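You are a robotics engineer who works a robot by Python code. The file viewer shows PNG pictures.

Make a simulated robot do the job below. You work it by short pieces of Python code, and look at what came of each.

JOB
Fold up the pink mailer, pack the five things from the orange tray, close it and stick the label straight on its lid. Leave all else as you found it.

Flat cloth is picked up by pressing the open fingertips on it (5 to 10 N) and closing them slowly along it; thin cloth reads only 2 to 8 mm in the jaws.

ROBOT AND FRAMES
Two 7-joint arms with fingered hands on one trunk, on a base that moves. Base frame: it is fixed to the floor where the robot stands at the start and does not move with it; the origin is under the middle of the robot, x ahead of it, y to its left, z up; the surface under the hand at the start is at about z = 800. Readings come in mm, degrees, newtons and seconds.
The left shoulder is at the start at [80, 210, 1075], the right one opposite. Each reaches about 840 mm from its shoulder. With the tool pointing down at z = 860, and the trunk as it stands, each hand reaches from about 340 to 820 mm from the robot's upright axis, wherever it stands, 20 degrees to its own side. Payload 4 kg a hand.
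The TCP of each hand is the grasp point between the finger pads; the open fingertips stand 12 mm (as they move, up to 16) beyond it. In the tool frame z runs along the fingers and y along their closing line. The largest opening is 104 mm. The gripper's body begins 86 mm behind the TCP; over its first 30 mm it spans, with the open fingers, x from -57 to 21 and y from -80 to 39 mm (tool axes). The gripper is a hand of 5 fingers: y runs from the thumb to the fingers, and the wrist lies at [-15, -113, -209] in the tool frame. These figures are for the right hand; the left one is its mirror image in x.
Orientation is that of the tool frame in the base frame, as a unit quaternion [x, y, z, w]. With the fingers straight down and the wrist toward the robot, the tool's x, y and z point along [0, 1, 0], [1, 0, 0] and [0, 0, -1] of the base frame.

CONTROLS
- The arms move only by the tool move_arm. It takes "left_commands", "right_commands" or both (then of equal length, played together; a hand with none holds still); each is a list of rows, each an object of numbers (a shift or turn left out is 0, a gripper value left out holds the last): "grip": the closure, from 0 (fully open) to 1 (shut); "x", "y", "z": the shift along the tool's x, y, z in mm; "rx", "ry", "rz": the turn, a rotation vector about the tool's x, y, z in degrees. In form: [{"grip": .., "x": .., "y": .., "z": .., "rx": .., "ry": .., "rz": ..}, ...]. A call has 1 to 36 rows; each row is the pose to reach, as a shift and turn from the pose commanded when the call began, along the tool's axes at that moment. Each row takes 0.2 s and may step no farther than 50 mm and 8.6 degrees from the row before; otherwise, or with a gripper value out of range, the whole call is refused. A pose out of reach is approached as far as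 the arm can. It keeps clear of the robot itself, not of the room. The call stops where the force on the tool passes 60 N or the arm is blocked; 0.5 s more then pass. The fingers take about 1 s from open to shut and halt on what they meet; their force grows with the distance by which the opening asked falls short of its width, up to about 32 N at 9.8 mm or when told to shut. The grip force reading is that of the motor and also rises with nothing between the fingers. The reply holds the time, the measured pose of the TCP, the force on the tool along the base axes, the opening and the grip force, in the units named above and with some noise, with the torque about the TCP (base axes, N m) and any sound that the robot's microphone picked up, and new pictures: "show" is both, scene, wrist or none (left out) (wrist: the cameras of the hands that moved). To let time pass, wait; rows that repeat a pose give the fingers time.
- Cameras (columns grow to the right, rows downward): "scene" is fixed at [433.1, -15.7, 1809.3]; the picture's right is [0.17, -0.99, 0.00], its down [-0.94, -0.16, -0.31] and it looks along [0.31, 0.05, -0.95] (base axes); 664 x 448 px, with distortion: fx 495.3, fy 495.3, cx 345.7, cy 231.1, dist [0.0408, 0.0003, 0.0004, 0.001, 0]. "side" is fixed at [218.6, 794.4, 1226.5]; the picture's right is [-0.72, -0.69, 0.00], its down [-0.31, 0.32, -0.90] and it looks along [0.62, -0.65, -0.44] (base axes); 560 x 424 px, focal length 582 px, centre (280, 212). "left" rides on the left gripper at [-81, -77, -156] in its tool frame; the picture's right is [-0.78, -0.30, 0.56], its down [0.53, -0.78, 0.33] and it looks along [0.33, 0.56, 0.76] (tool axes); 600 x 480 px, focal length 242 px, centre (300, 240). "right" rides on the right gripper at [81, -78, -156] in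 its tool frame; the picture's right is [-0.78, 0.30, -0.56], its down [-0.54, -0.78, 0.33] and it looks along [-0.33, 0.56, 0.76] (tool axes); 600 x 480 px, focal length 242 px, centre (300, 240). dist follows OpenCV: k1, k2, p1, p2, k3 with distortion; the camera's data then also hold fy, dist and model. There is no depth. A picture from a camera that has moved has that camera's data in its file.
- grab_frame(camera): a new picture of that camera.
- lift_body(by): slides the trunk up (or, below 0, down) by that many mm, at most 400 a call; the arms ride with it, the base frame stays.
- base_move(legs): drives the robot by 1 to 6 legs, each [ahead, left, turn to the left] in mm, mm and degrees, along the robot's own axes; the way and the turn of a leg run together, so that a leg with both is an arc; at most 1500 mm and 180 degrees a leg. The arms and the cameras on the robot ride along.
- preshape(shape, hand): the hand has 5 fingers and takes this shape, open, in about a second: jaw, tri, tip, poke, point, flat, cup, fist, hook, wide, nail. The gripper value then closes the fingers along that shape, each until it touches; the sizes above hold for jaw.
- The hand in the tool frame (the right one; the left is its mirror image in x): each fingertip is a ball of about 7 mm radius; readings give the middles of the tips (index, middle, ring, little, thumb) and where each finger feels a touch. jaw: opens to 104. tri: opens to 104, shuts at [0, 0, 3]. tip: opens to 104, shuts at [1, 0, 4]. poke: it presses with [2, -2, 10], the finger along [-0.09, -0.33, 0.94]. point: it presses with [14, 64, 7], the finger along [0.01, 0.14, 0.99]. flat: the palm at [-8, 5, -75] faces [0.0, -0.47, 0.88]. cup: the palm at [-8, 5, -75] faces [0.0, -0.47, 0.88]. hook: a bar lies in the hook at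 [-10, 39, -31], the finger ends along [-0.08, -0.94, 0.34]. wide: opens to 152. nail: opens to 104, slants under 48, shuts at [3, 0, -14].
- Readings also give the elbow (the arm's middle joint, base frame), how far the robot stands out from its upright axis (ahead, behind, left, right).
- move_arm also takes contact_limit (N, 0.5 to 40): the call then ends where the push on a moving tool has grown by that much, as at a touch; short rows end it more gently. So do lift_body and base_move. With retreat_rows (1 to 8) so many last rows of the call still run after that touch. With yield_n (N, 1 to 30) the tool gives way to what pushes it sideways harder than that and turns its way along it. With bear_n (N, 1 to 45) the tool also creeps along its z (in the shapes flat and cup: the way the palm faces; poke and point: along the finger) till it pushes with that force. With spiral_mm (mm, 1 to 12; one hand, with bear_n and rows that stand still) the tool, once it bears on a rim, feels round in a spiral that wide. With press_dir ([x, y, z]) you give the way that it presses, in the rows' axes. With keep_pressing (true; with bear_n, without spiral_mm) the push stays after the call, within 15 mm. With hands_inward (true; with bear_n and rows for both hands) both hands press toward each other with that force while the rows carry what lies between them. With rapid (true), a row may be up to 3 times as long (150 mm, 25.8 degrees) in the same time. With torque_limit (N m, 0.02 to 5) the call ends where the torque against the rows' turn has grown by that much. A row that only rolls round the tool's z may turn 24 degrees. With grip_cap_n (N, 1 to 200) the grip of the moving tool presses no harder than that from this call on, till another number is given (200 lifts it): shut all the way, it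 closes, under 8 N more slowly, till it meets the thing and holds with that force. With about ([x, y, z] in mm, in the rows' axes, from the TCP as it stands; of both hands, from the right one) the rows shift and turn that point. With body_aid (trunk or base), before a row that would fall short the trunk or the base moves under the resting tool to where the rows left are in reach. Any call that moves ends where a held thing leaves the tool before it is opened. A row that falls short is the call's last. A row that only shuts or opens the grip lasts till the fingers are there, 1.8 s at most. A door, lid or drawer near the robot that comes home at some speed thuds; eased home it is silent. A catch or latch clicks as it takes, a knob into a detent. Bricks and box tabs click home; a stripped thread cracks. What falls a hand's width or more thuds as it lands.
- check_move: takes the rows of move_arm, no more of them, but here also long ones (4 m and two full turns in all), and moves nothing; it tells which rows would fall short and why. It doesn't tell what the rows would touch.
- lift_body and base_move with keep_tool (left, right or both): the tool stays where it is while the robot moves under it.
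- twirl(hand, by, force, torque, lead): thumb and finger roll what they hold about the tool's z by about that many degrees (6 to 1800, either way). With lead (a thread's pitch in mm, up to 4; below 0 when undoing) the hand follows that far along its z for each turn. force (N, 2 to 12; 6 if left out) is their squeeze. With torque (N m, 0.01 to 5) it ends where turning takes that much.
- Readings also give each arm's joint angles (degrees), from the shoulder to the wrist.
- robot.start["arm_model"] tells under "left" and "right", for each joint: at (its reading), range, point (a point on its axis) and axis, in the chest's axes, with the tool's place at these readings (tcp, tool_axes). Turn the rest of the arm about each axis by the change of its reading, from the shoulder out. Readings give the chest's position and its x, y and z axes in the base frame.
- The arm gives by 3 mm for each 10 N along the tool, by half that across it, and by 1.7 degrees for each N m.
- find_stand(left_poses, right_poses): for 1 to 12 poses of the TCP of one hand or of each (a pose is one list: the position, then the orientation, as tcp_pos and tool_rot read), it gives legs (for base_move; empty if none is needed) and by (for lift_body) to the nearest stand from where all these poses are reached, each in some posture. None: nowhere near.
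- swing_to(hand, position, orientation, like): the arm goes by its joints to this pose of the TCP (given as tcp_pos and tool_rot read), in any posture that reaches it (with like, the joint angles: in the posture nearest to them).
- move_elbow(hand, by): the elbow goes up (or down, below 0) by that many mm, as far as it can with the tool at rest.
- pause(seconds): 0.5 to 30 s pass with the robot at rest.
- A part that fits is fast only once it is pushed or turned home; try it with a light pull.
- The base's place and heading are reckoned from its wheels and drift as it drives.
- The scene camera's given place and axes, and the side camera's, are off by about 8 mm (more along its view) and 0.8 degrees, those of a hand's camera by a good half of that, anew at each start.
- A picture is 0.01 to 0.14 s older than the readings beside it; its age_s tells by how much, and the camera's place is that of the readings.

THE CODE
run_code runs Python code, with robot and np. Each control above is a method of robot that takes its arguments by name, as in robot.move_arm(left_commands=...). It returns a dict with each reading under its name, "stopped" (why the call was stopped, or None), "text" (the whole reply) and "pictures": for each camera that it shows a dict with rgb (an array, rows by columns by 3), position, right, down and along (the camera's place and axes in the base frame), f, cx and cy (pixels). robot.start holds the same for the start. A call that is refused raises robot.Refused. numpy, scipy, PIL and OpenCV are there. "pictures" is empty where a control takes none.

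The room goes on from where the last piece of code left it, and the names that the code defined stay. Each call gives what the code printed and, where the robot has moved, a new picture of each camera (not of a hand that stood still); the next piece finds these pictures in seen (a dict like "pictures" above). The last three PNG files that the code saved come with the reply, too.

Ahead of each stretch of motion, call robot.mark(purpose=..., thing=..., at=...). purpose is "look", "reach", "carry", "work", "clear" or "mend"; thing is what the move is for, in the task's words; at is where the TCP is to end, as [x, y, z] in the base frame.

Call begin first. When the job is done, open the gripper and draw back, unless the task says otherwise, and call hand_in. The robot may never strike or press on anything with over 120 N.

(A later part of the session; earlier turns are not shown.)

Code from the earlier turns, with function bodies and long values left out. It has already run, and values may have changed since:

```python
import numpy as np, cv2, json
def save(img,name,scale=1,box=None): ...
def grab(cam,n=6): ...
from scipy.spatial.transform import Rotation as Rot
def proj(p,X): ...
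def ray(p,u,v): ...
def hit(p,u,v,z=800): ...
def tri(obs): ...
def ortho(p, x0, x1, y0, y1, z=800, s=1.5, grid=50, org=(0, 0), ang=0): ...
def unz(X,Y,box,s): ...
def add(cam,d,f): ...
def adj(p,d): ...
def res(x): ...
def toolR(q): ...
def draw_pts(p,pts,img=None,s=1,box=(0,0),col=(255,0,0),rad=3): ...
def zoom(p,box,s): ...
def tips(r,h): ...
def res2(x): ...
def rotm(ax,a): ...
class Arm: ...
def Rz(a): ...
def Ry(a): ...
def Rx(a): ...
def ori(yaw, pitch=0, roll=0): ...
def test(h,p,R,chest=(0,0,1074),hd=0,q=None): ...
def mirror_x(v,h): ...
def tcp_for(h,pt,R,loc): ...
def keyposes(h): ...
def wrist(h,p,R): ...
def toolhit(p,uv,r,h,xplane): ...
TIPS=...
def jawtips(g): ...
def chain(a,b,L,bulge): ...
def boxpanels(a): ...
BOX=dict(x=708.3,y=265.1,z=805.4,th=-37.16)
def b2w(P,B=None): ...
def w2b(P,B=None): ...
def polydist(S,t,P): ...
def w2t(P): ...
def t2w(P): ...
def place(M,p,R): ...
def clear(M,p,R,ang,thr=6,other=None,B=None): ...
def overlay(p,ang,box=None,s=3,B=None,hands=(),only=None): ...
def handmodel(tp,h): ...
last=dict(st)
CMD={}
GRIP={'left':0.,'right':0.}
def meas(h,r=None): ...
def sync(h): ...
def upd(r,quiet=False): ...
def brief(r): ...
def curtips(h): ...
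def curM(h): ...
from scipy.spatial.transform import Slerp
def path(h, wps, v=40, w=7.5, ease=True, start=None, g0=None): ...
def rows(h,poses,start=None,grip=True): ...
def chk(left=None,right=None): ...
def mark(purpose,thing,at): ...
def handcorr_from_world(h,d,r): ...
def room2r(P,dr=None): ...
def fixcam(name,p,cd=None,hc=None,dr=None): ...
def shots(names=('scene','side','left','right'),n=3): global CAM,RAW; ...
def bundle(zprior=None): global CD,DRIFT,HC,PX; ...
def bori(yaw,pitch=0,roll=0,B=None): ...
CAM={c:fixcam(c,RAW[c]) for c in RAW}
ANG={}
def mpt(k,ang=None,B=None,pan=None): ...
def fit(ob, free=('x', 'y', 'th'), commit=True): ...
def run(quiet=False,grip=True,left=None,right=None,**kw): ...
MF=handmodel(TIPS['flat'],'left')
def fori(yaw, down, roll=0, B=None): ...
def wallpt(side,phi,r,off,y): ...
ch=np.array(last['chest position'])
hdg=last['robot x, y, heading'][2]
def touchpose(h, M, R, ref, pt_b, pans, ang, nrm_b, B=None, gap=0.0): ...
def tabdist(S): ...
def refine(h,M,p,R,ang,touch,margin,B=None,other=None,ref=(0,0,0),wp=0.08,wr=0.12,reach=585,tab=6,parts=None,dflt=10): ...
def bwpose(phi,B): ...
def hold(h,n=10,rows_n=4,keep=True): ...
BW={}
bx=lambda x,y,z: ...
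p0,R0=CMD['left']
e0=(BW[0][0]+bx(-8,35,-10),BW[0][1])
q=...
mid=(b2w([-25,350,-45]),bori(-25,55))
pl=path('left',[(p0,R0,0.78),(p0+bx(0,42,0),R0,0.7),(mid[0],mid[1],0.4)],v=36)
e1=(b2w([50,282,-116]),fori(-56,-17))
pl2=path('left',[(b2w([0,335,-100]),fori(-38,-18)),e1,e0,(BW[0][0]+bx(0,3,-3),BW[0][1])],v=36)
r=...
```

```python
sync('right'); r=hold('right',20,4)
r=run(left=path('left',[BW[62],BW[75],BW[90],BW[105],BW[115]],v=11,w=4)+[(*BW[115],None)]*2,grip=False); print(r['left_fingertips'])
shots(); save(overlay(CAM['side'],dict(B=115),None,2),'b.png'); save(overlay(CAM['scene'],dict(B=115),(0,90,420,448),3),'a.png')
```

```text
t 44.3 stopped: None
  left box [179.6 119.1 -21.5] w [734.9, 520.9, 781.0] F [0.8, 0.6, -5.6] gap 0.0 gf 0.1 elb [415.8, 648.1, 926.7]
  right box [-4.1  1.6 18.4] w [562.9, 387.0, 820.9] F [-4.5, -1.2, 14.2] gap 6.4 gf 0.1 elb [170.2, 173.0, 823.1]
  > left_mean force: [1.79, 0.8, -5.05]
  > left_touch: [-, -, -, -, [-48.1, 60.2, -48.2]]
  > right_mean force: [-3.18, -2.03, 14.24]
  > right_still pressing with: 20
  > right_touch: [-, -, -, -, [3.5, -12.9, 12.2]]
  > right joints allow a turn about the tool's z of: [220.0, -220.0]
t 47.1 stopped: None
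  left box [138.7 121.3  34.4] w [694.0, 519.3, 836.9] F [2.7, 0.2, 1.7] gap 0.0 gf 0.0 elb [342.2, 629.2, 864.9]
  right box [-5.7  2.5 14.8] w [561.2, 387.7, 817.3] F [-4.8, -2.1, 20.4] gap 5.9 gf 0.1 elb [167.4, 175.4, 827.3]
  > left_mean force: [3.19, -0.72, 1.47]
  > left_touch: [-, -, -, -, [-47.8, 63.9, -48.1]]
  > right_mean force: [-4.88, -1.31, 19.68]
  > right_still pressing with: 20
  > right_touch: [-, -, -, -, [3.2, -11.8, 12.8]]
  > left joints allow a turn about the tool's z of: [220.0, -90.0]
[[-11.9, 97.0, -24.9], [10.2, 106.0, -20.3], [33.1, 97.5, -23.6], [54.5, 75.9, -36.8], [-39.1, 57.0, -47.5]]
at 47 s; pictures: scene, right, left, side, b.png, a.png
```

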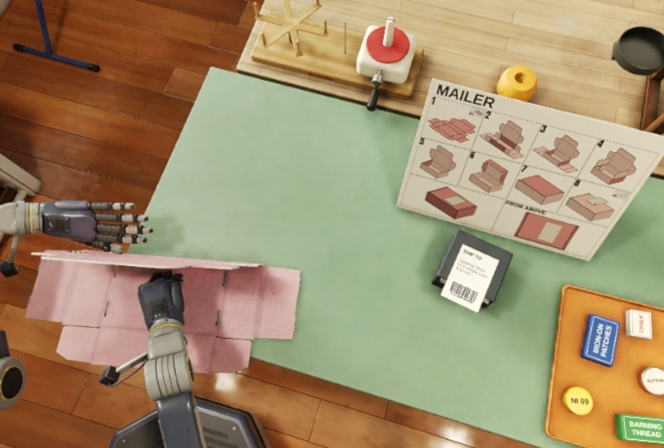

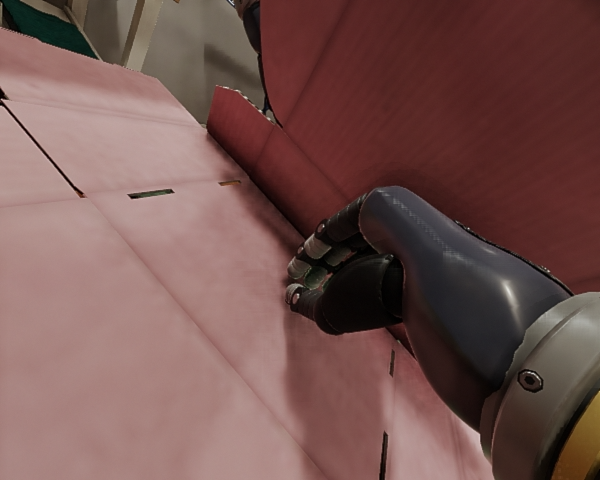

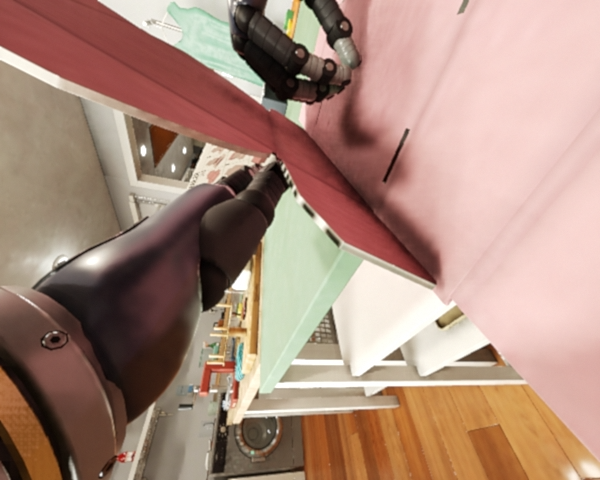

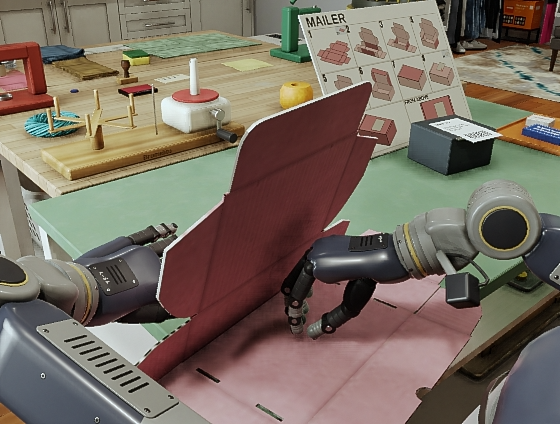

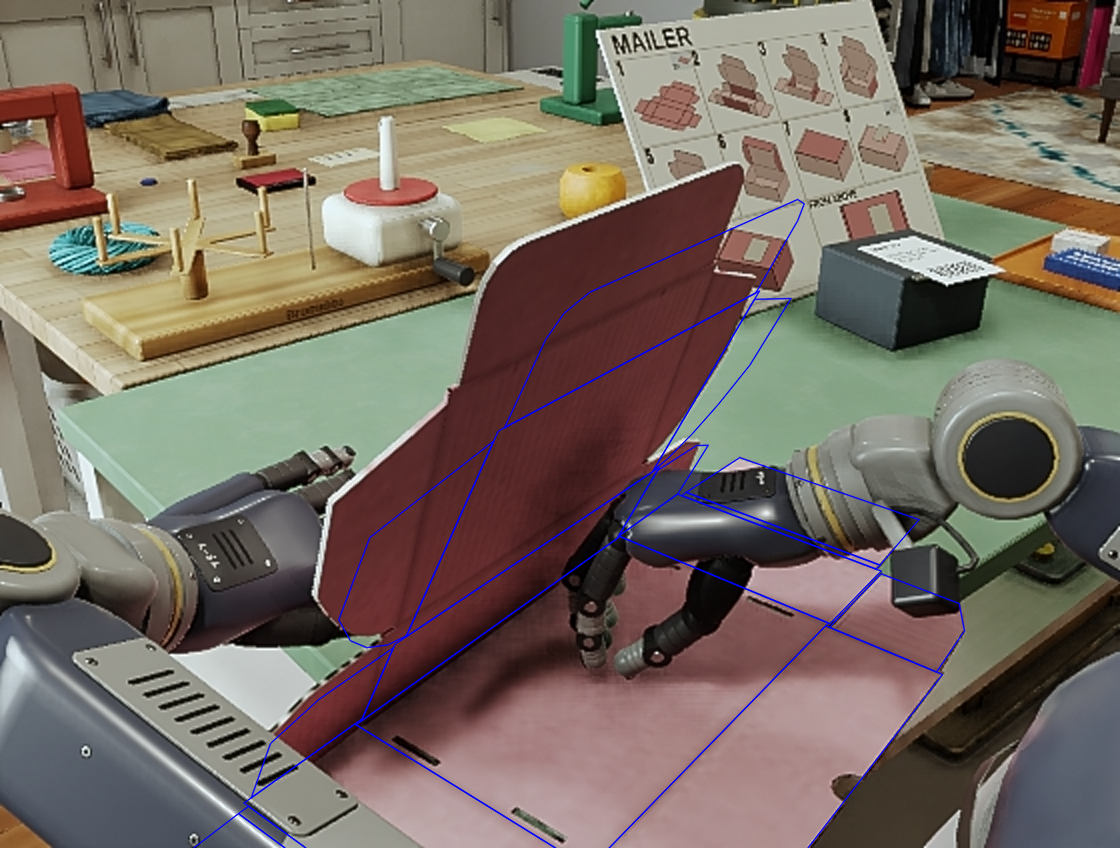

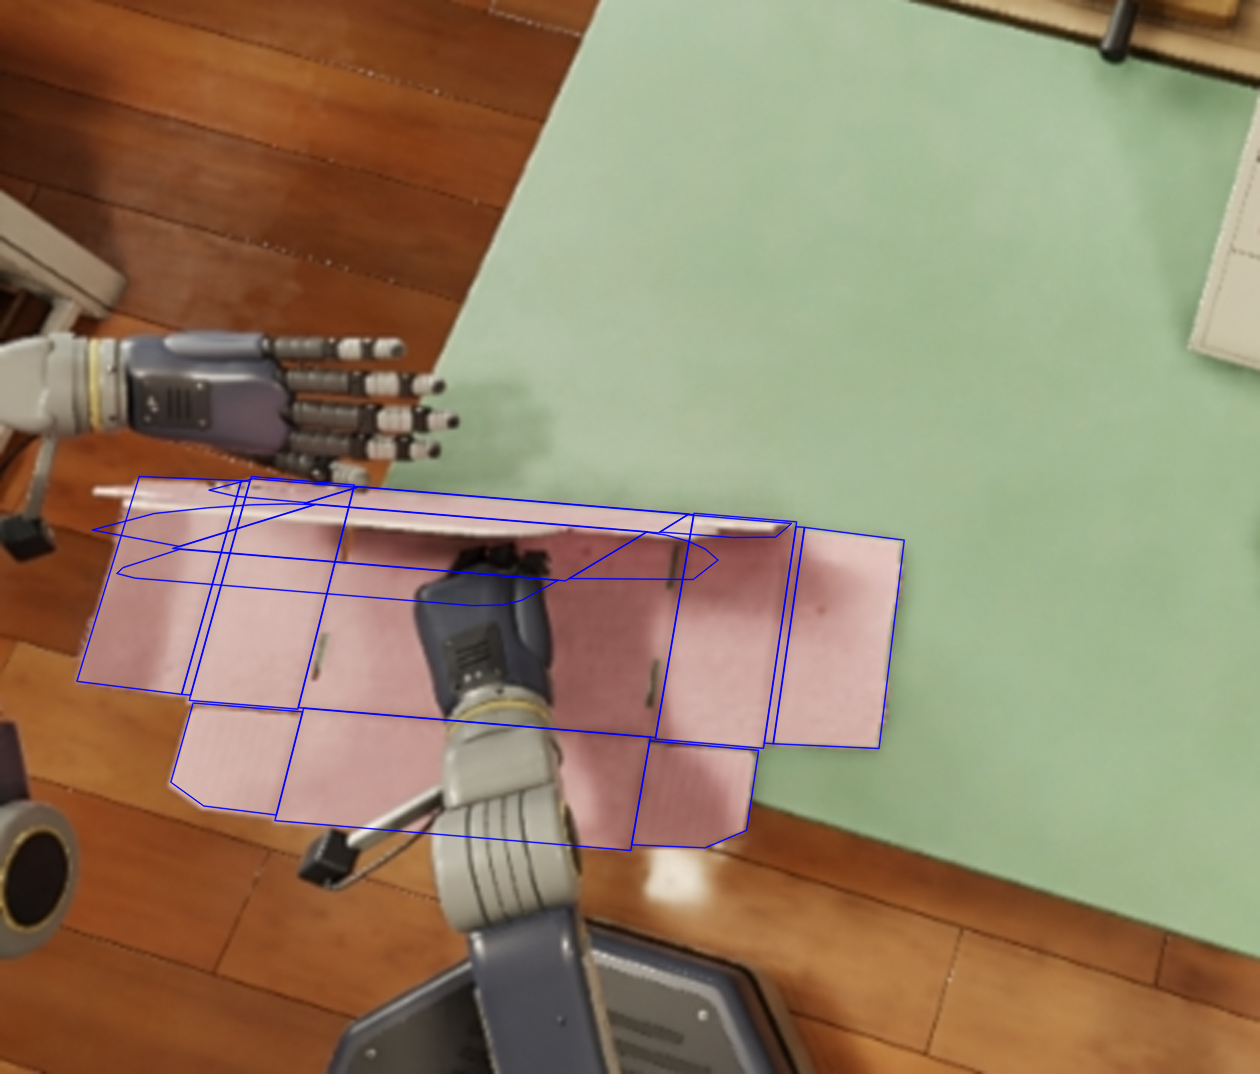

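```python
ANG.update(B=107)
fit([('side',(0,0),2,dict(lidL=(452,391),wL=(328,503),wL2=(315,597),tL=(516,243),tR=(738,164),hL=(390,631)))],free=('B','lid'))
r=run(left=path('left',[BW[105],BW[90]],v=10,w=4)+[(*BW[90],None)]*2,grip=False); print(r['left_fingertips'])
shots(); save(overlay(CAM['side'],dict(B=85),None,2),'b.png')
```

```text
{'B': 111.0, 'lid': -4.6} res {'si:tL': (2.2, -1.2), 'si:tR': (-0.2, -1.7), 'si:hL': (4.5, -1.4)}
t 48.6 stopped: None
  left box [157.5 122.3  21.4] w [712.6, 522.1, 823.9] F [1.7, -0.1, -1.0] gap 0.0 gf 0.0 elb [369.8, 636.3, 885.6]
  right box [-5.2  2.  16.4] w [561.7, 387.3, 818.9] F [-4.4, -1.9, 21.1] gap 3.1 gf 0.1 elb [167.4, 175.4, 827.3]
  > left_mean force: [2.11, 0.85, 0.0]
  > left_touch: [-, -, -, -, [-49.7, 61.8, -48.0]]
  > right_mean force: [-4.23, -1.06, 20.22]
  > right_still pressing with: 20
  > right_touch: [-, -, -, -, [4.2, -12.6, 12.5]]
  > left joints allow a turn about the tool's z of: [100.0, -290.0]
[[-11.9, 97.0, -24.9], [10.2, 106.0, -20.3], [33.1, 97.5, -23.6], [54.5, 75.9, -36.8], [-42.5, 55.5, -47.3]]
at 49 s; pictures: scene, right, left, side, b.png
```

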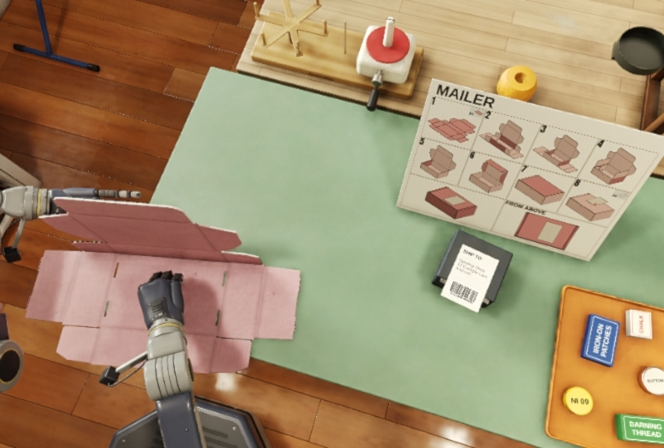

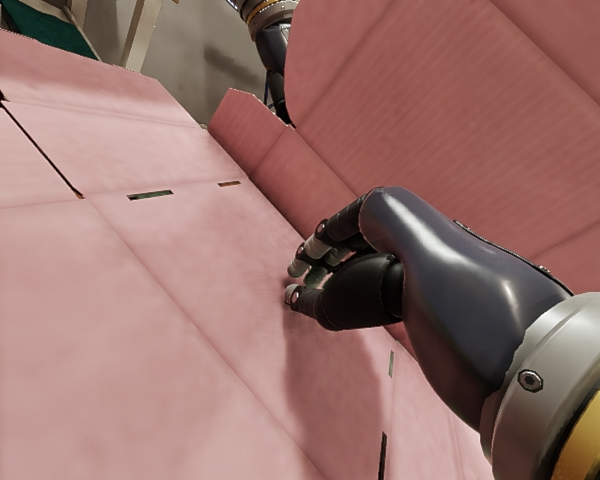

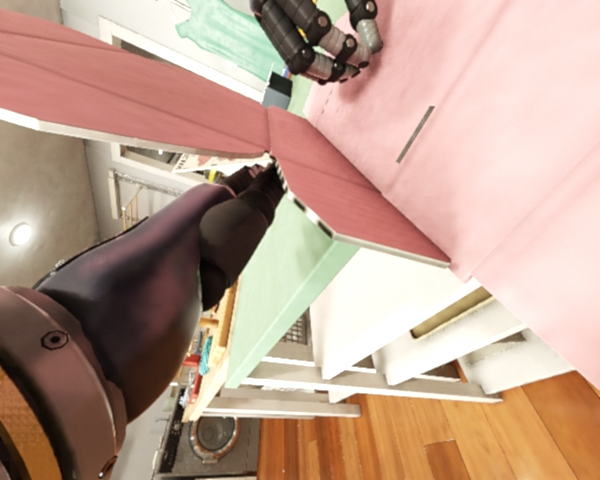

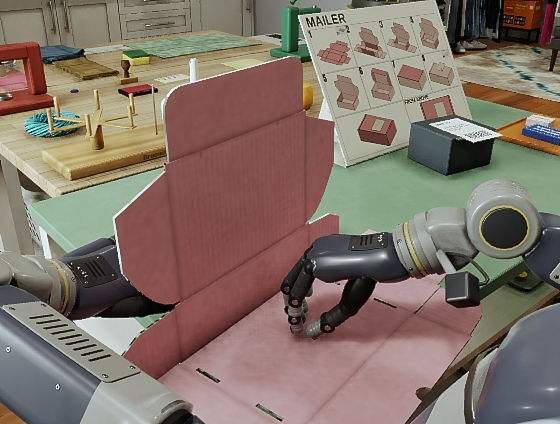

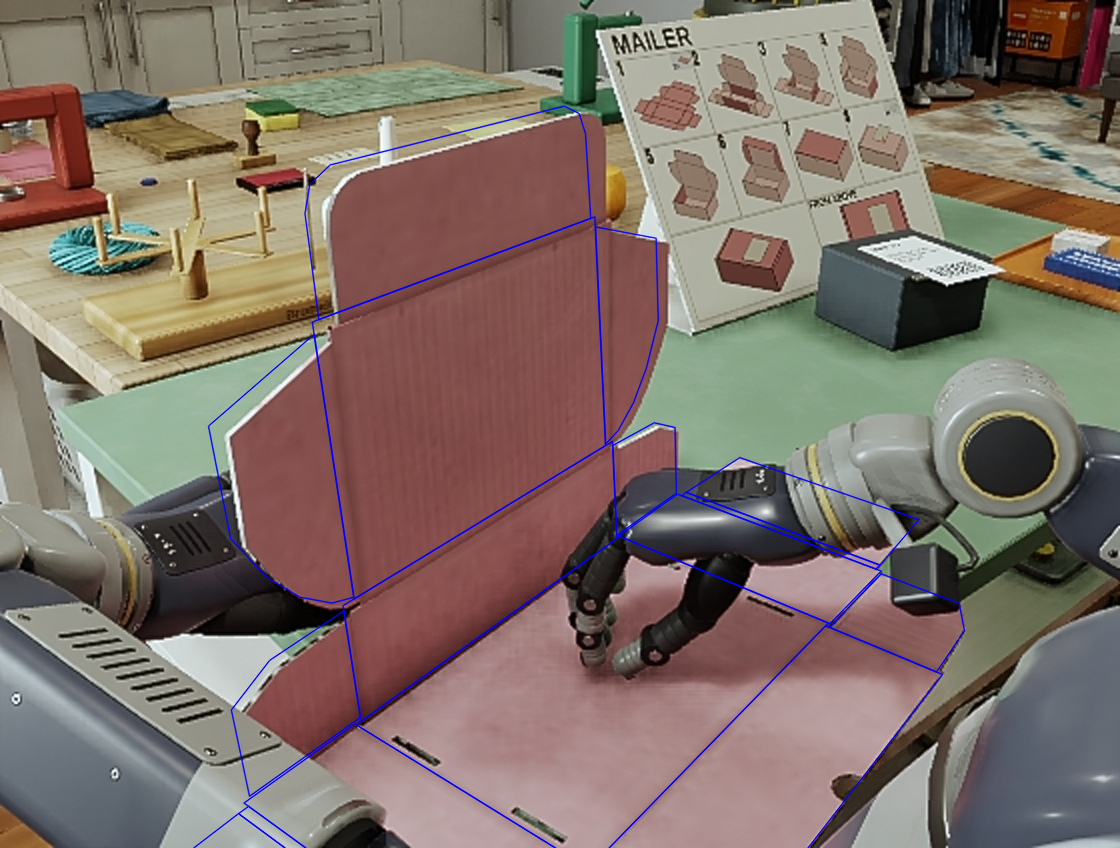

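```python
TIPS['flat']=np.array([[12,97,-25],[-10.2,106,-20.3],[-33,97.5,-23.6],[-54.5,76,-36.8],[46,54,-47.]]); MF=handmodel(TIPS['flat'],'left')
sync('right'); pr0,Rr0=CMD['right']; thc=curtips('right')[4]; cw=pr0+Rr0@thc; print('thumb',w2b(cw))
MRh=curM('right')
for yaw,pit in((25,38),(30,42),(35,45)):
    R=bori(yaw,pit); p=cw-R@thc; q,e,ea,P=test('right',p,R,ch,hdg,last['right_joint angles'])
    print(yaw,pit,clear(MRh,p,R,dict(B=136),10),q,(P[5]-ch)@Rz(hdg),(P[3]-ch)@Rz(hdg))
Rh=bori(30,42); ph=cw-Rh@thc; HS=place(MRh,ph,Rh)
wp=[(cw-(Rm:=Slerp([0,1],Rot.from_matrix([Rr0,Rh]))(t).as_matrix())@thc,Rm) for t in(0.33,0.67,1)]
pr=path('right',wp,w=5); chk(right=pr)
def bw2(phi):
    I=lambda ys:np.interp(phi,[90,105,125,145],ys); a=np.radians(phi)
    R=Rz(BOX['th']+I([-3,-5,-6,-6]))@Ry(-I([28,33,44,58]))@Rz(-BOX['th'])@fori(-90,I([8,10,14,22]),0)
    p=touchpose('left',MF,R,TIPS['flat'][4],wallpt(1,phi,56,8,94),['B','lid','eBL','wL'],dict(B=phi),np.array([np.sin(a),0,-np.cos(a)]))
    return refine('left',MF,p,R,dict(B=phi),['B'],dict(eBL=1.5,wL=3,lid=3),ref=TIPS['flat'][4],parts=['th2','th3'])
for phi in(105,118,130,142,150):
    p,R,x=bw2(phi); BW[phi]=(p,R); T=w2b(p+mirror_x(TIPS['flat'],'left')@R.T); print(phi,x,T[4],clear(MF,p,R,dict(B=phi),10,other=HS))
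chk(left=[(*BW[k],0) for k in(105,118,130,142,150)])
```

```text
thumb [-11.3  -0.4   8.9]
25 38 base-th3:1 B-rf2:3 lid-rf1:-11 TABLE-th3:3 [ -0.   -5.8 -22.9 108.2  23.7 -31.1 -26.3] [ 296.1 -110.5 -209.5] [  29.5 -218.9 -296.7]
30 42 base-th3:1 B-rf2:4 lid-rf1:-10 TABLE-th3:3 [  1.1  -6.5 -19.3 105.9  46.2 -31.1 -48.6] [ 303.6 -128.7 -224.7] [  25.1 -216.7 -296. ]
35 45 base-th3:1 B-rf2:4 lid-rf1:-9 TABLE-th3:3 [  3.   -5.8 -17.1 103.1  62.7 -35.7 -64.6] [ 314.8 -144.8 -236.4] [  28.6 -214.4 -296.6]
check: every row is in reach
right fingertips at the last pose, as now bent (base frame): [[564.0, 397.0, 811.0], [574.0, 383.0, 811.0], [581.0, 368.0, 815.0], [585.0, 352.0, 825.0], [556.0, 384.0, 799.0]]
105 [0. 0. 0. 0. 0. 0.] [72.4 94.  56.4] B-th3:-0 lid-th2:8 eBL-th2:3 wL-th2:8
118 [0. 0. 0. 0. 0. 0.] [59.8 94.  53.7] B-th3:0 lid-th2:8 eBL-th2:3 wL-th2:9
130 [0. 0. 0. 0. 0. 0.] [49.  94.  48.7] B-th3:-0 lid-th2:8 eBL-th2:3 wL-th2:8
142 [0. 0. 0. 0. 0. 0.] [39.5 94.  41.6] B-th3:-0 lid-th2:7 eBL-th2:3 wL-th2:7
150 [0. 0. 0. 0. 0. 0.] [34.1 94.  35.9] B-th3:0 lid-th2:8 eBL-th2:4 wL-th2:8
check: every row is in reach
left fingertips at the last pose, as now bent (base frame): [[625.0, 437.0, 858.0], [640.0, 428.0, 874.0], [650.0, 436.0, 895.0], [652.0, 460.0, 919.0], [594.0, 481.0, 842.0]]
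at 49 s; pictures: scene, side
```

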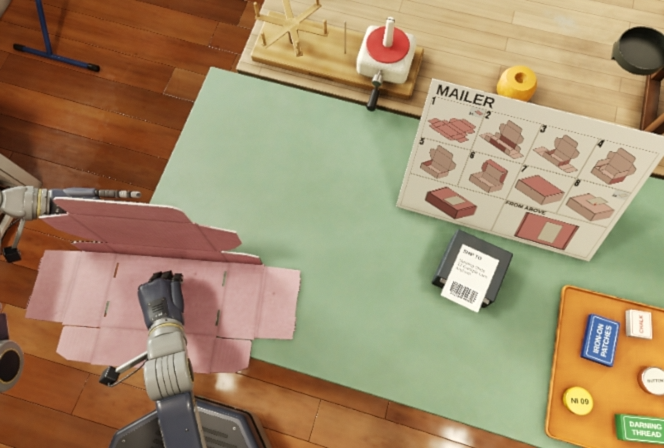

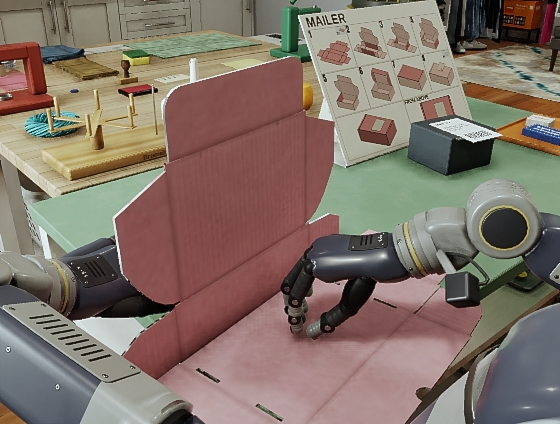

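```python
mark('work','pink mailer',BW[62][0])
r=run(left=path('left',[BW[75],BW[62]],v=14,w=5)+[(*BW[62],None)],grip=False); print(r['left_fingertips'])
shots(); save(overlay(CAM['side'],dict(B=62),None,2),'b.png')
```

```text
t 50.9 stopped: None
  left box [178.6 118.7  -0.4] w [734.0, 520.4, 802.1] F [0.6, -0.6, -0.3] gap 0.0 gf 0.0 elb [408.6, 646.0, 919.2]
  right box [-5.2  2.  16. ] w [561.7, 387.3, 818.5] F [-3.3, -2.2, 20.5] gap 4.4 gf 0.0 elb [167.4, 175.4, 827.3]
  > left_touch: [-, -, -, -, [-40.6, 65.1, -49.3]]
  > right_still pressing with: 20
  > right_touch: [-, -, -, -, [4.2, -12.2, 12.1]]
  > left joints allow a turn about the tool's z of: [60.0, -280.0]
[[-11.9, 97.0, -24.9], [10.2, 106.0, -20.3], [33.1, 97.5, -23.6], [54.5, 75.9, -36.8], [-34.2, 58.5, -46.6]]
at 51 s; pictures: scene, left, side, b.png
```

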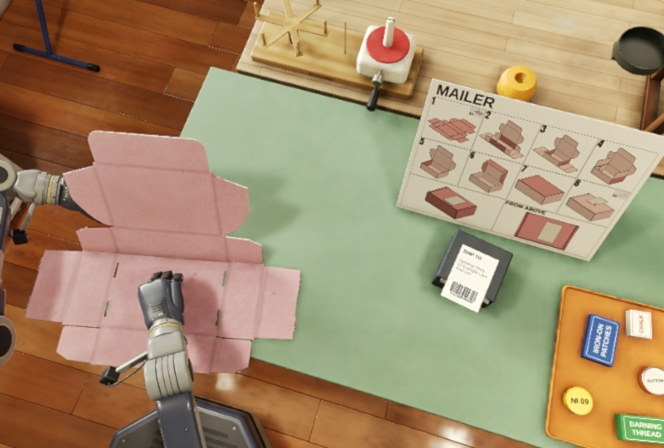

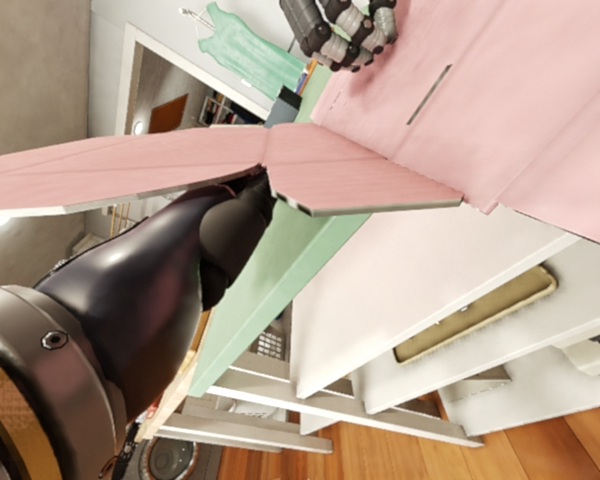

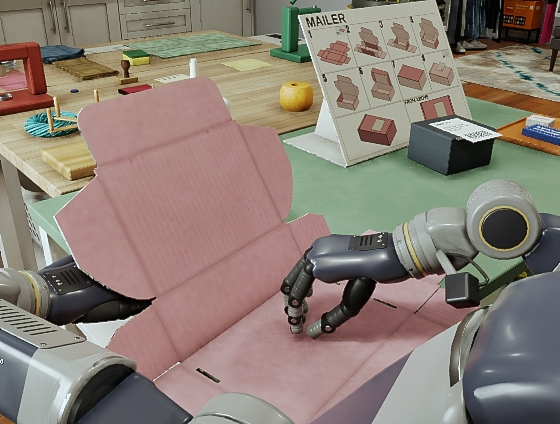

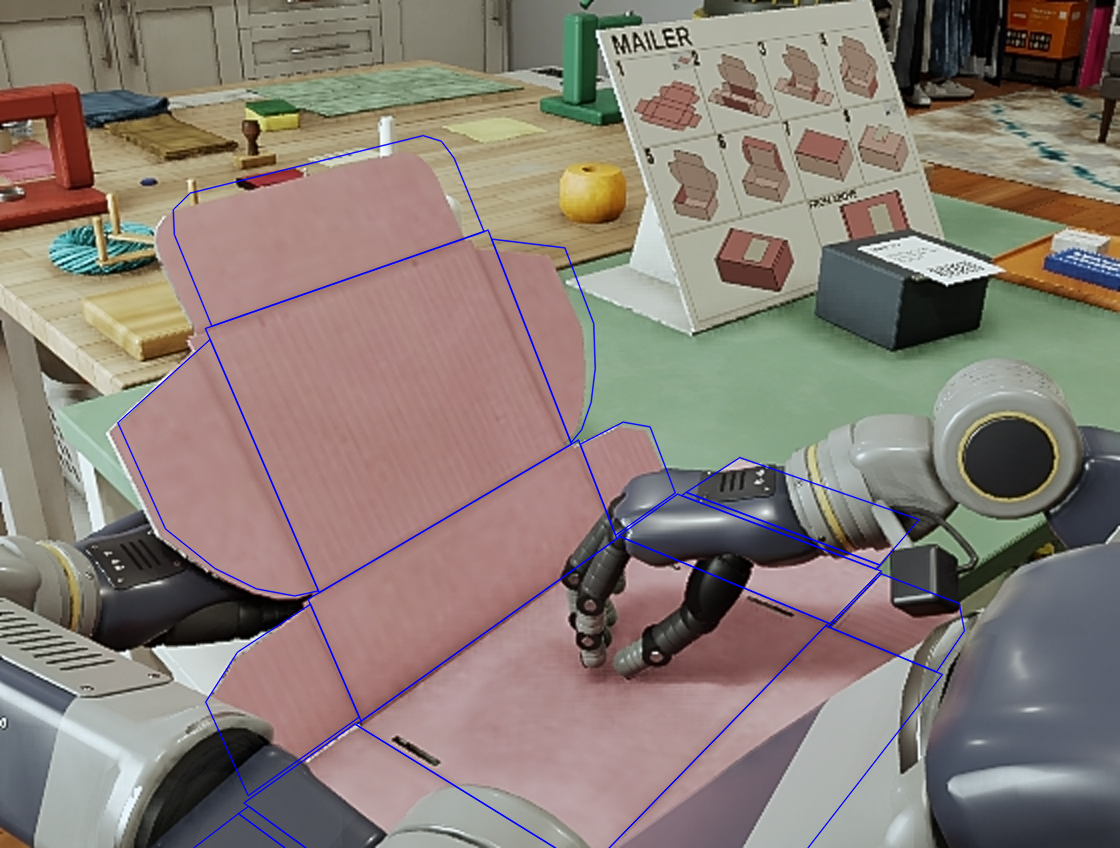

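```python
sync('right'); pr0,Rr0=CMD['right']
Rh=bori(35,36); cw2=b2w([-46,-15,9.5]); ph=cw2-Rh@thc; HS=place(MRh,ph,Rh)
print(clear(MRh,ph,Rh,dict(B=142),15))
pr=path('right',[(pr0+[0,0,12],Rr0),(ph+[0,0,8],Rh),(ph+[0,0,1],Rh)],v=16); chk(right=pr)
mark('reach','pink mailer',ph)
r=run(right=pr,grip=False,quiet=True)
r=hold('right',14,4)
if not r['bad']:
    mark('work','pink mailer',BW[142][0])
    r=run(left=path('left',[BW[75],BW[90],BW[105],BW[118],BW[130],BW[142]],v=13,w=5)+[(*BW[142],None)]*2,grip=False); print(r['left_fingertips'])
shots(); save(overlay(CAM['side'],dict(B=138),None,2),'b.png'); save(overlay(CAM['left'],dict(B=138),None,2),'a.png')
```

```text
base-th3:2 lid-palm:-11 wR-palm:15 TABLE-th3:4
check: every row is in reach
right fingertips at the last pose, as now bent (base frame): [[531.0, 380.0, 812.0], [542.0, 367.0, 812.0], [551.0, 354.0, 816.0], [557.0, 338.0, 827.0], [523.0, 366.0, 803.0]]
t 53.7 stopped: None
  left box [178.1 117.7  -1.1] w [733.6, 519.4, 801.4] F [0.7, 0.3, 0.0] gap 0.0 gf 0.1 elb [405.9, 641.6, 915.8]
  right box [-40.4 -13.4  15.8] w [528.1, 368.7, 818.3] F [-1.2, -1.2, 15.3] gap 7.4 gf 0.1 elb [85.8, 190.4, 831.5]
  > left_mean force: [0.43, -0.09, -0.27]
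  > left_touch: [-, -, -, -, [-44.6, 60.4, -51.1]]
  > right_mean force: [-1.07, -2.22, 14.44]
  > right_still pressing with: 14
  > right_touch: [-, -, -, -, [3.4, -11.1, 11.2]]
  > right joints allow a turn about the tool's z of: [70.0, -290.0]
t 56.6 stopped: None
  left box [115.3 133.   50.4] w [669.6, 528.8, 852.9] F [1.3, 0.7, 3.6] gap 0.0 gf 0.1 elb [257.2, 614.7, 828.9]
  right box [-39.6 -14.   18. ] w [529.0, 368.1, 820.5] F [1.0, 0.9, 15.5] gap 7.2 gf 0.1 elb [87.1, 189.5, 833.3]
  > left_mean force: [1.98, -0.1, 3.56]
  > left_touch: [-, -, -, -, [-50.9, 61.8, -48.6]]
  > right_mean force: [1.96, -0.13, 14.85]
  > right_still pressing with: 14
  > right_touch: [-, -, -, -, [3.9, -12.0, 12.0]]
  > left joints allow a turn about the tool's z of: [220.0, -80.0]
[[-11.9, 97.0, -24.9], [10.2, 106.0, -20.3], [33.1, 97.5, -23.6], [54.5, 75.9, -36.8], [-42.3, 56.0, -47.2]]
at 57 s; pictures: scene, right, left, side, b.png, a.png
```

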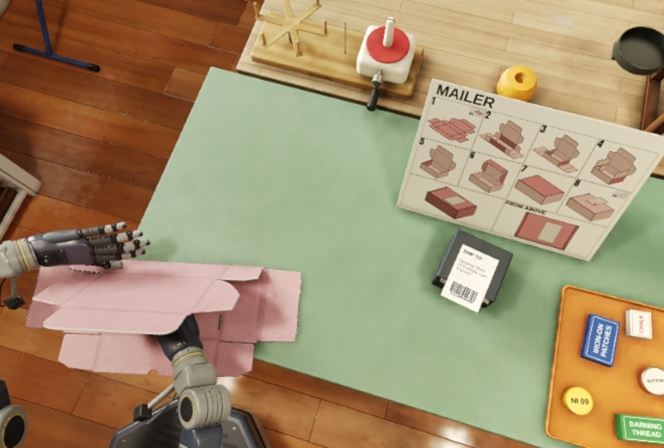

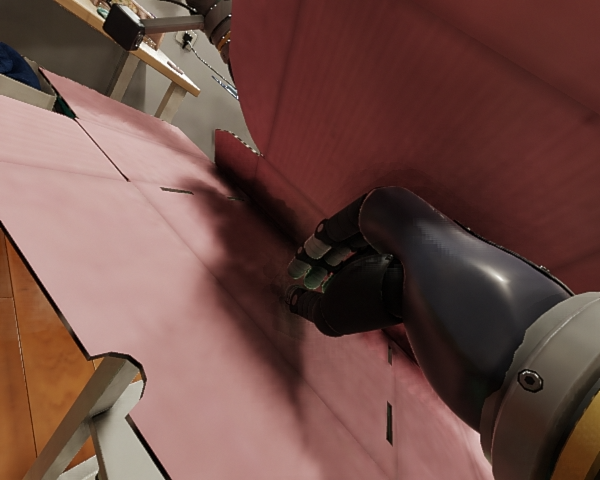

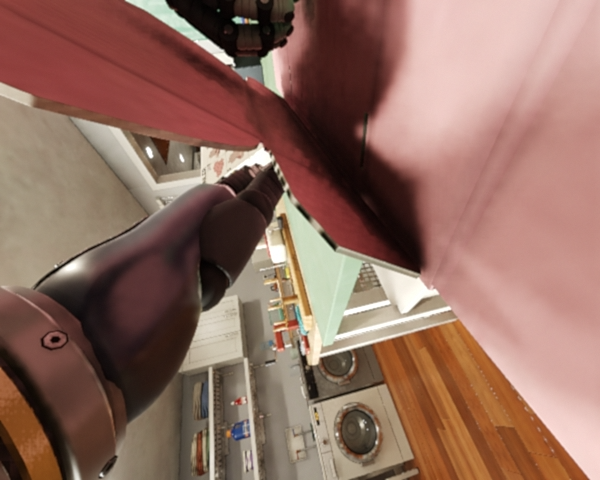

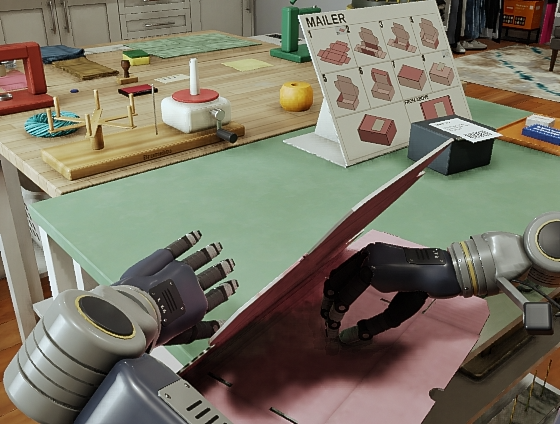

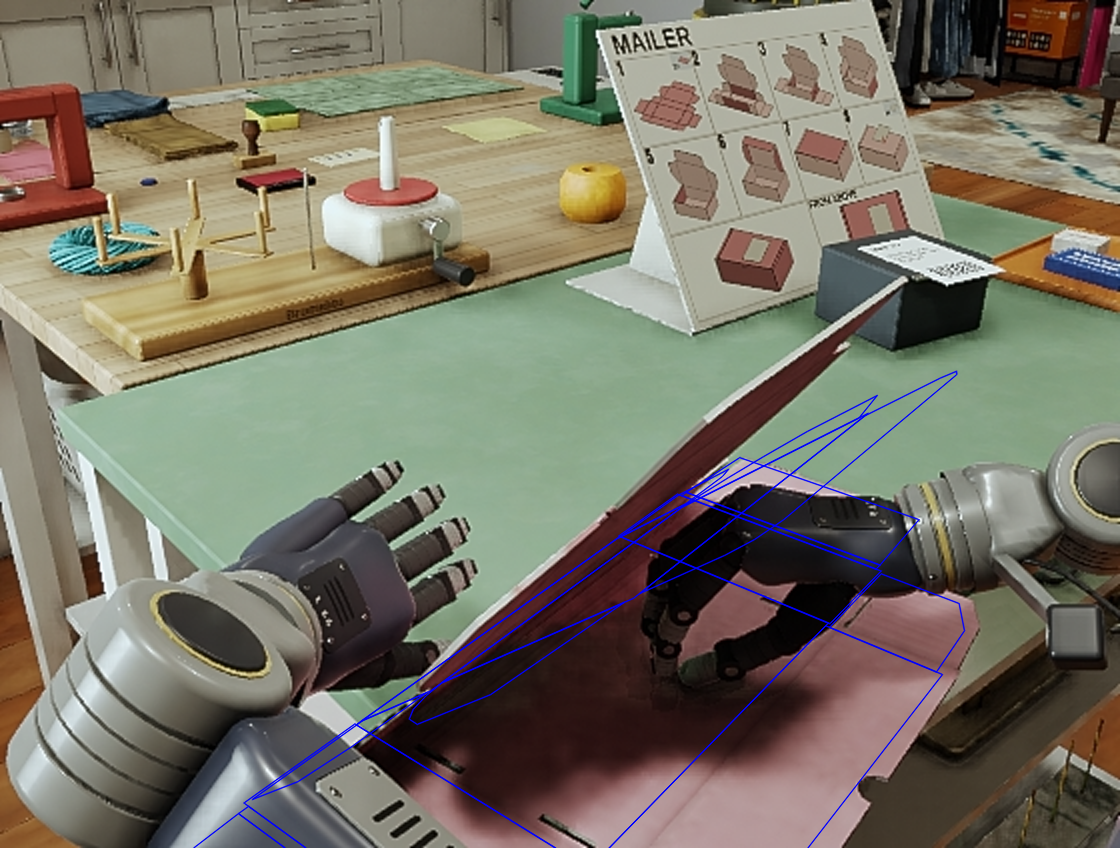

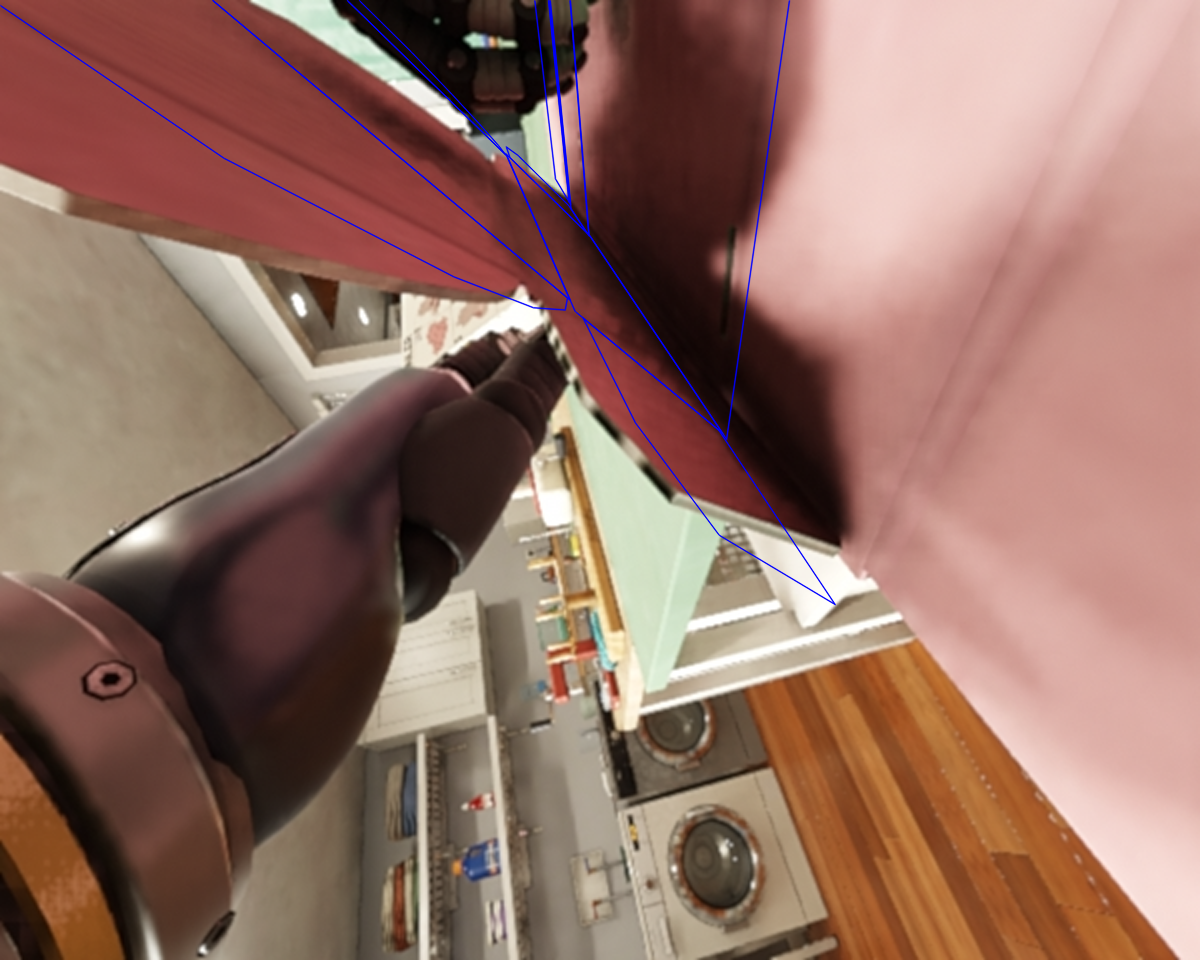

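```python
save(zoom(CAM['scene'],(10,220,330,400),5),'a.png')
```

```text
at 57 s; pictures: a.png
```

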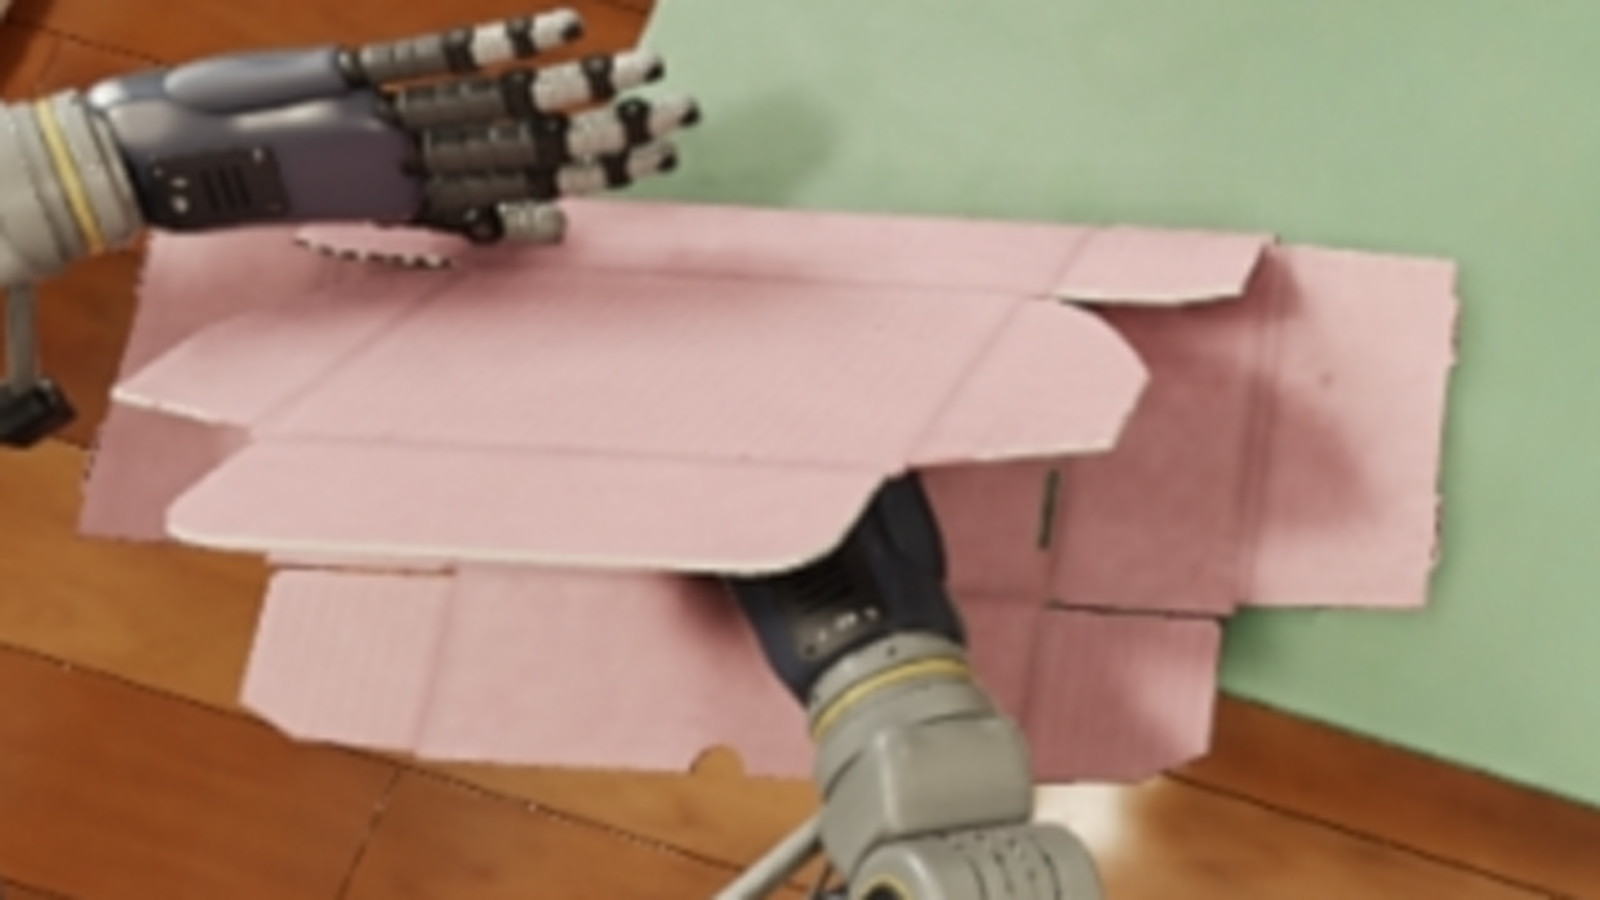

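```python
ANG.update(B=128,lid=0)
fit([('scene',(10,220),5,dict(iLF=(77,531),iRF=(1422,603),iRB=(1455,261),sRF=(1048,510),FL=(455,572),FR=(1046,605),nL=(689,768),nR=(745,773),eLF=(240,700),eRF=(1208,750),spot2=(1327,378),eRB=(1244,294),eRB2=(1180,303),wR=(1113,447),wR2=(1150,376),wL=(112,398),lidR=(906,469),lidL=(250,440),bR=(1057,298)))],free=('x','y','th','B','lid'))
print(w2t([BOX['x'],BOX['y'],800])); print('thumb',w2b(tips(last,'left')[4]),'hold',w2b(tips(last,'right')[4]))
save(overlay(CAM['side'],ANG,None,2),'b.png'); save(overlay(CAM['left'],ANG,None,2),'a.png')
```

```text
{'x': 556.2, 'y': 381.2, 'th': 6.9, 'B': 129.3, 'lid': -3.4} res {'sc:bR': (-1.5, 0.6)}
[ 62.1 120.8  -0.8]
thumb [56.2 92.3 46.6] hold [-34.9 -12.9  10.3]
at 57 s; pictures: b.png, a.png
```

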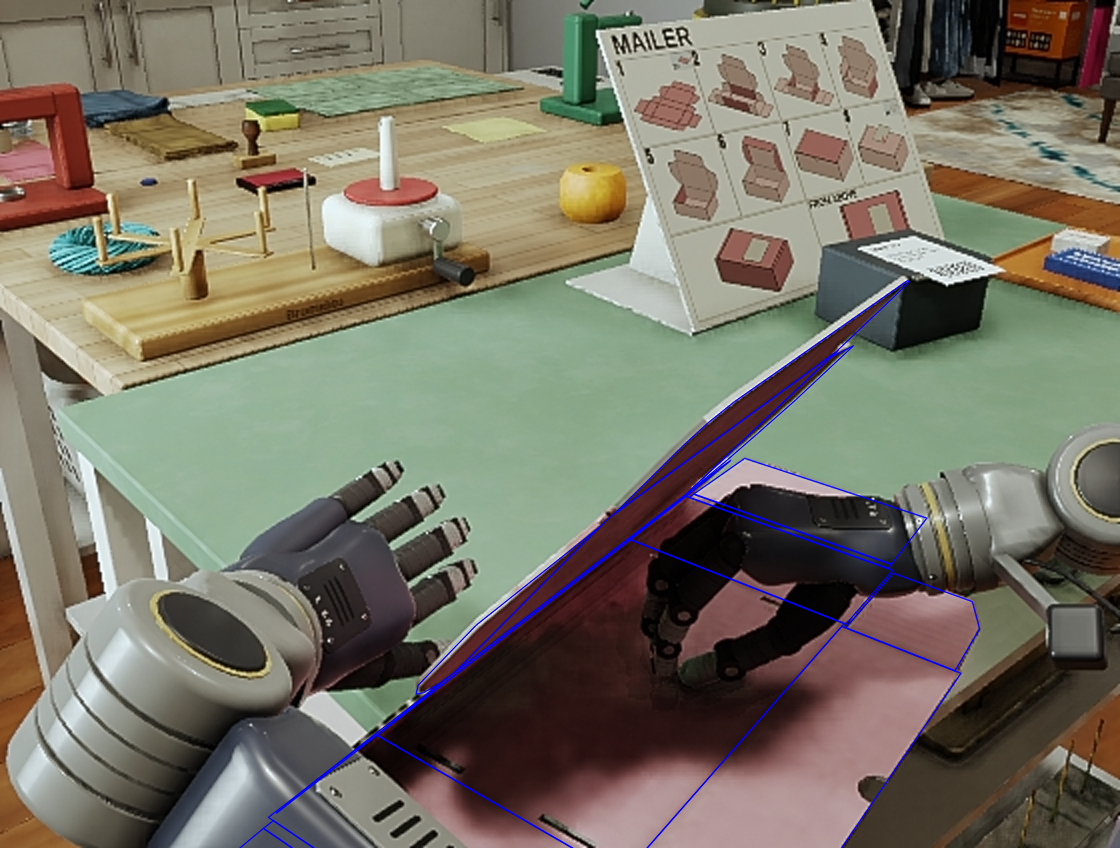

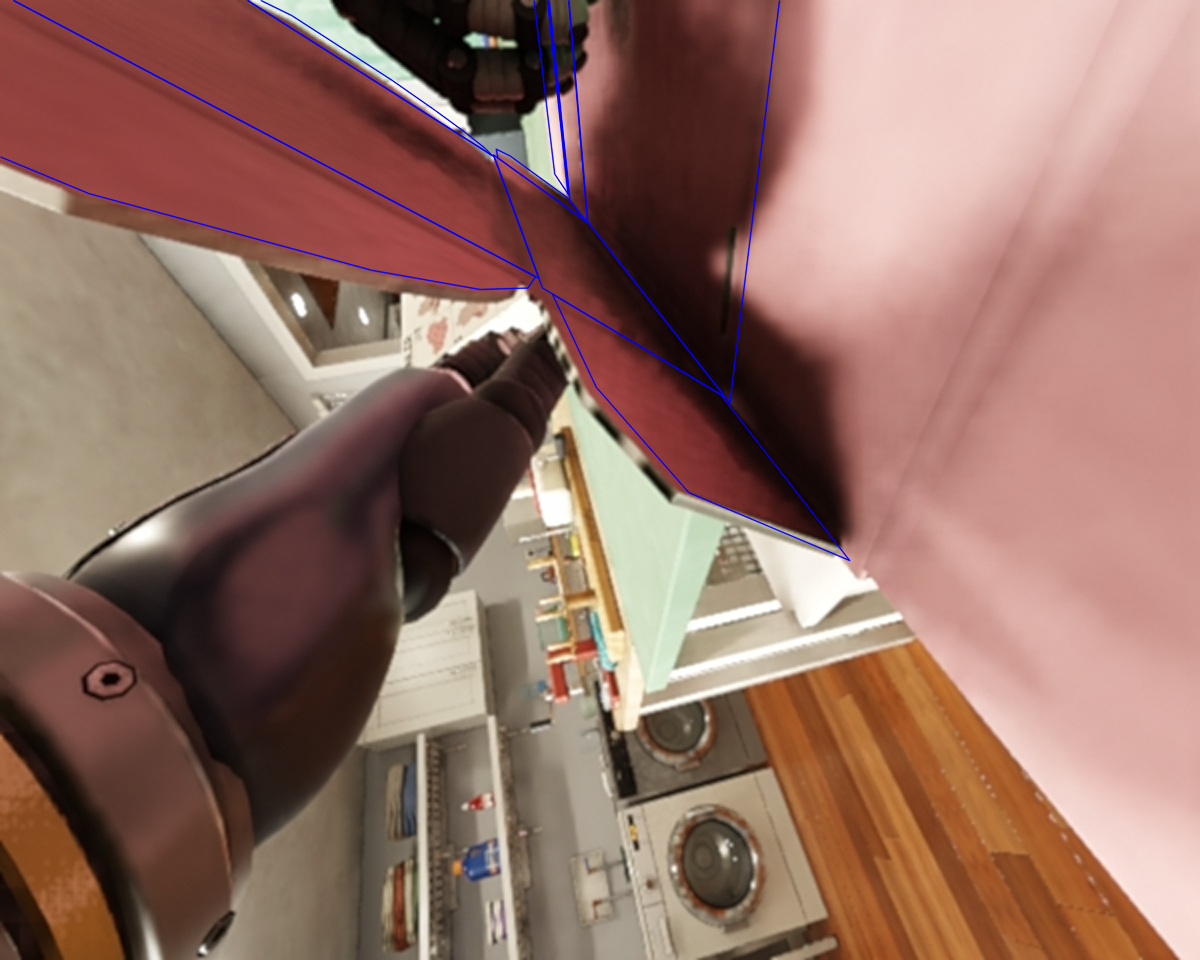

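```python
for phi in(75,90,105,118,130,140,148):
    p,R,x=bw2(phi); BW[phi]=(p,R)
print(w2b(BW[140][0]),w2b(BW[148][0]),w2b(CMD['left'][0]))
r=run(left=path('left',[BW[140],BW[148]],v=7,w=4)+[(*BW[148],None)]*2,grip=False); print(r['left_fingertips'],'thumb',w2b(tips(last,'left')[4]))
shots(); save(overlay(CAM['left'],dict(B=140,lid=-10),None,2),'a.png'); save(overlay(CAM['scene'],dict(B=140,lid=-10),(10,220,330,400),5),'b.png')
```

```text
[116.3 133.2  49. ] [109.  135.2  48.6] [129.3 134.   49.8]
t 58.7 stopped: None
  left box [110.6 136.8  51.4] w [649.5, 530.3, 853.9] F [4.3, 2.3, 3.3] gap 0.0 gf 0.1 elb [230.8, 606.1, 823.7]
  right box [-30.3 -10.5   8.4] w [527.4, 367.1, 810.9] F [-3.8, -2.9, 12.2] gap 6.4 gf 0.0 elb [85.6, 192.3, 829.6]
  > left_mean force: [4.32, 1.43, 2.97]
  > left_touch: [-, -, -, -, [-47.0, 59.5, -50.0]]
  > right_mean force: [-2.06, -2.31, 8.04]
  > right_still pressing with: 14
  > right_touch: [-, -, -, -, [3.0, -0.9, 8.0]]
  > left joints allow a turn about the tool's z of: [220.0, -80.0]
[[-11.9, 97.0, -24.9], [10.2, 106.0, -20.3], [33.1, 97.5, -23.6], [54.5, 75.9, -36.8], [-38.8, 56.8, -47.1]] thumb [40.6 91.6 47.5]
at 59 s; pictures: scene, right, left, side, a.png, b.png
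```

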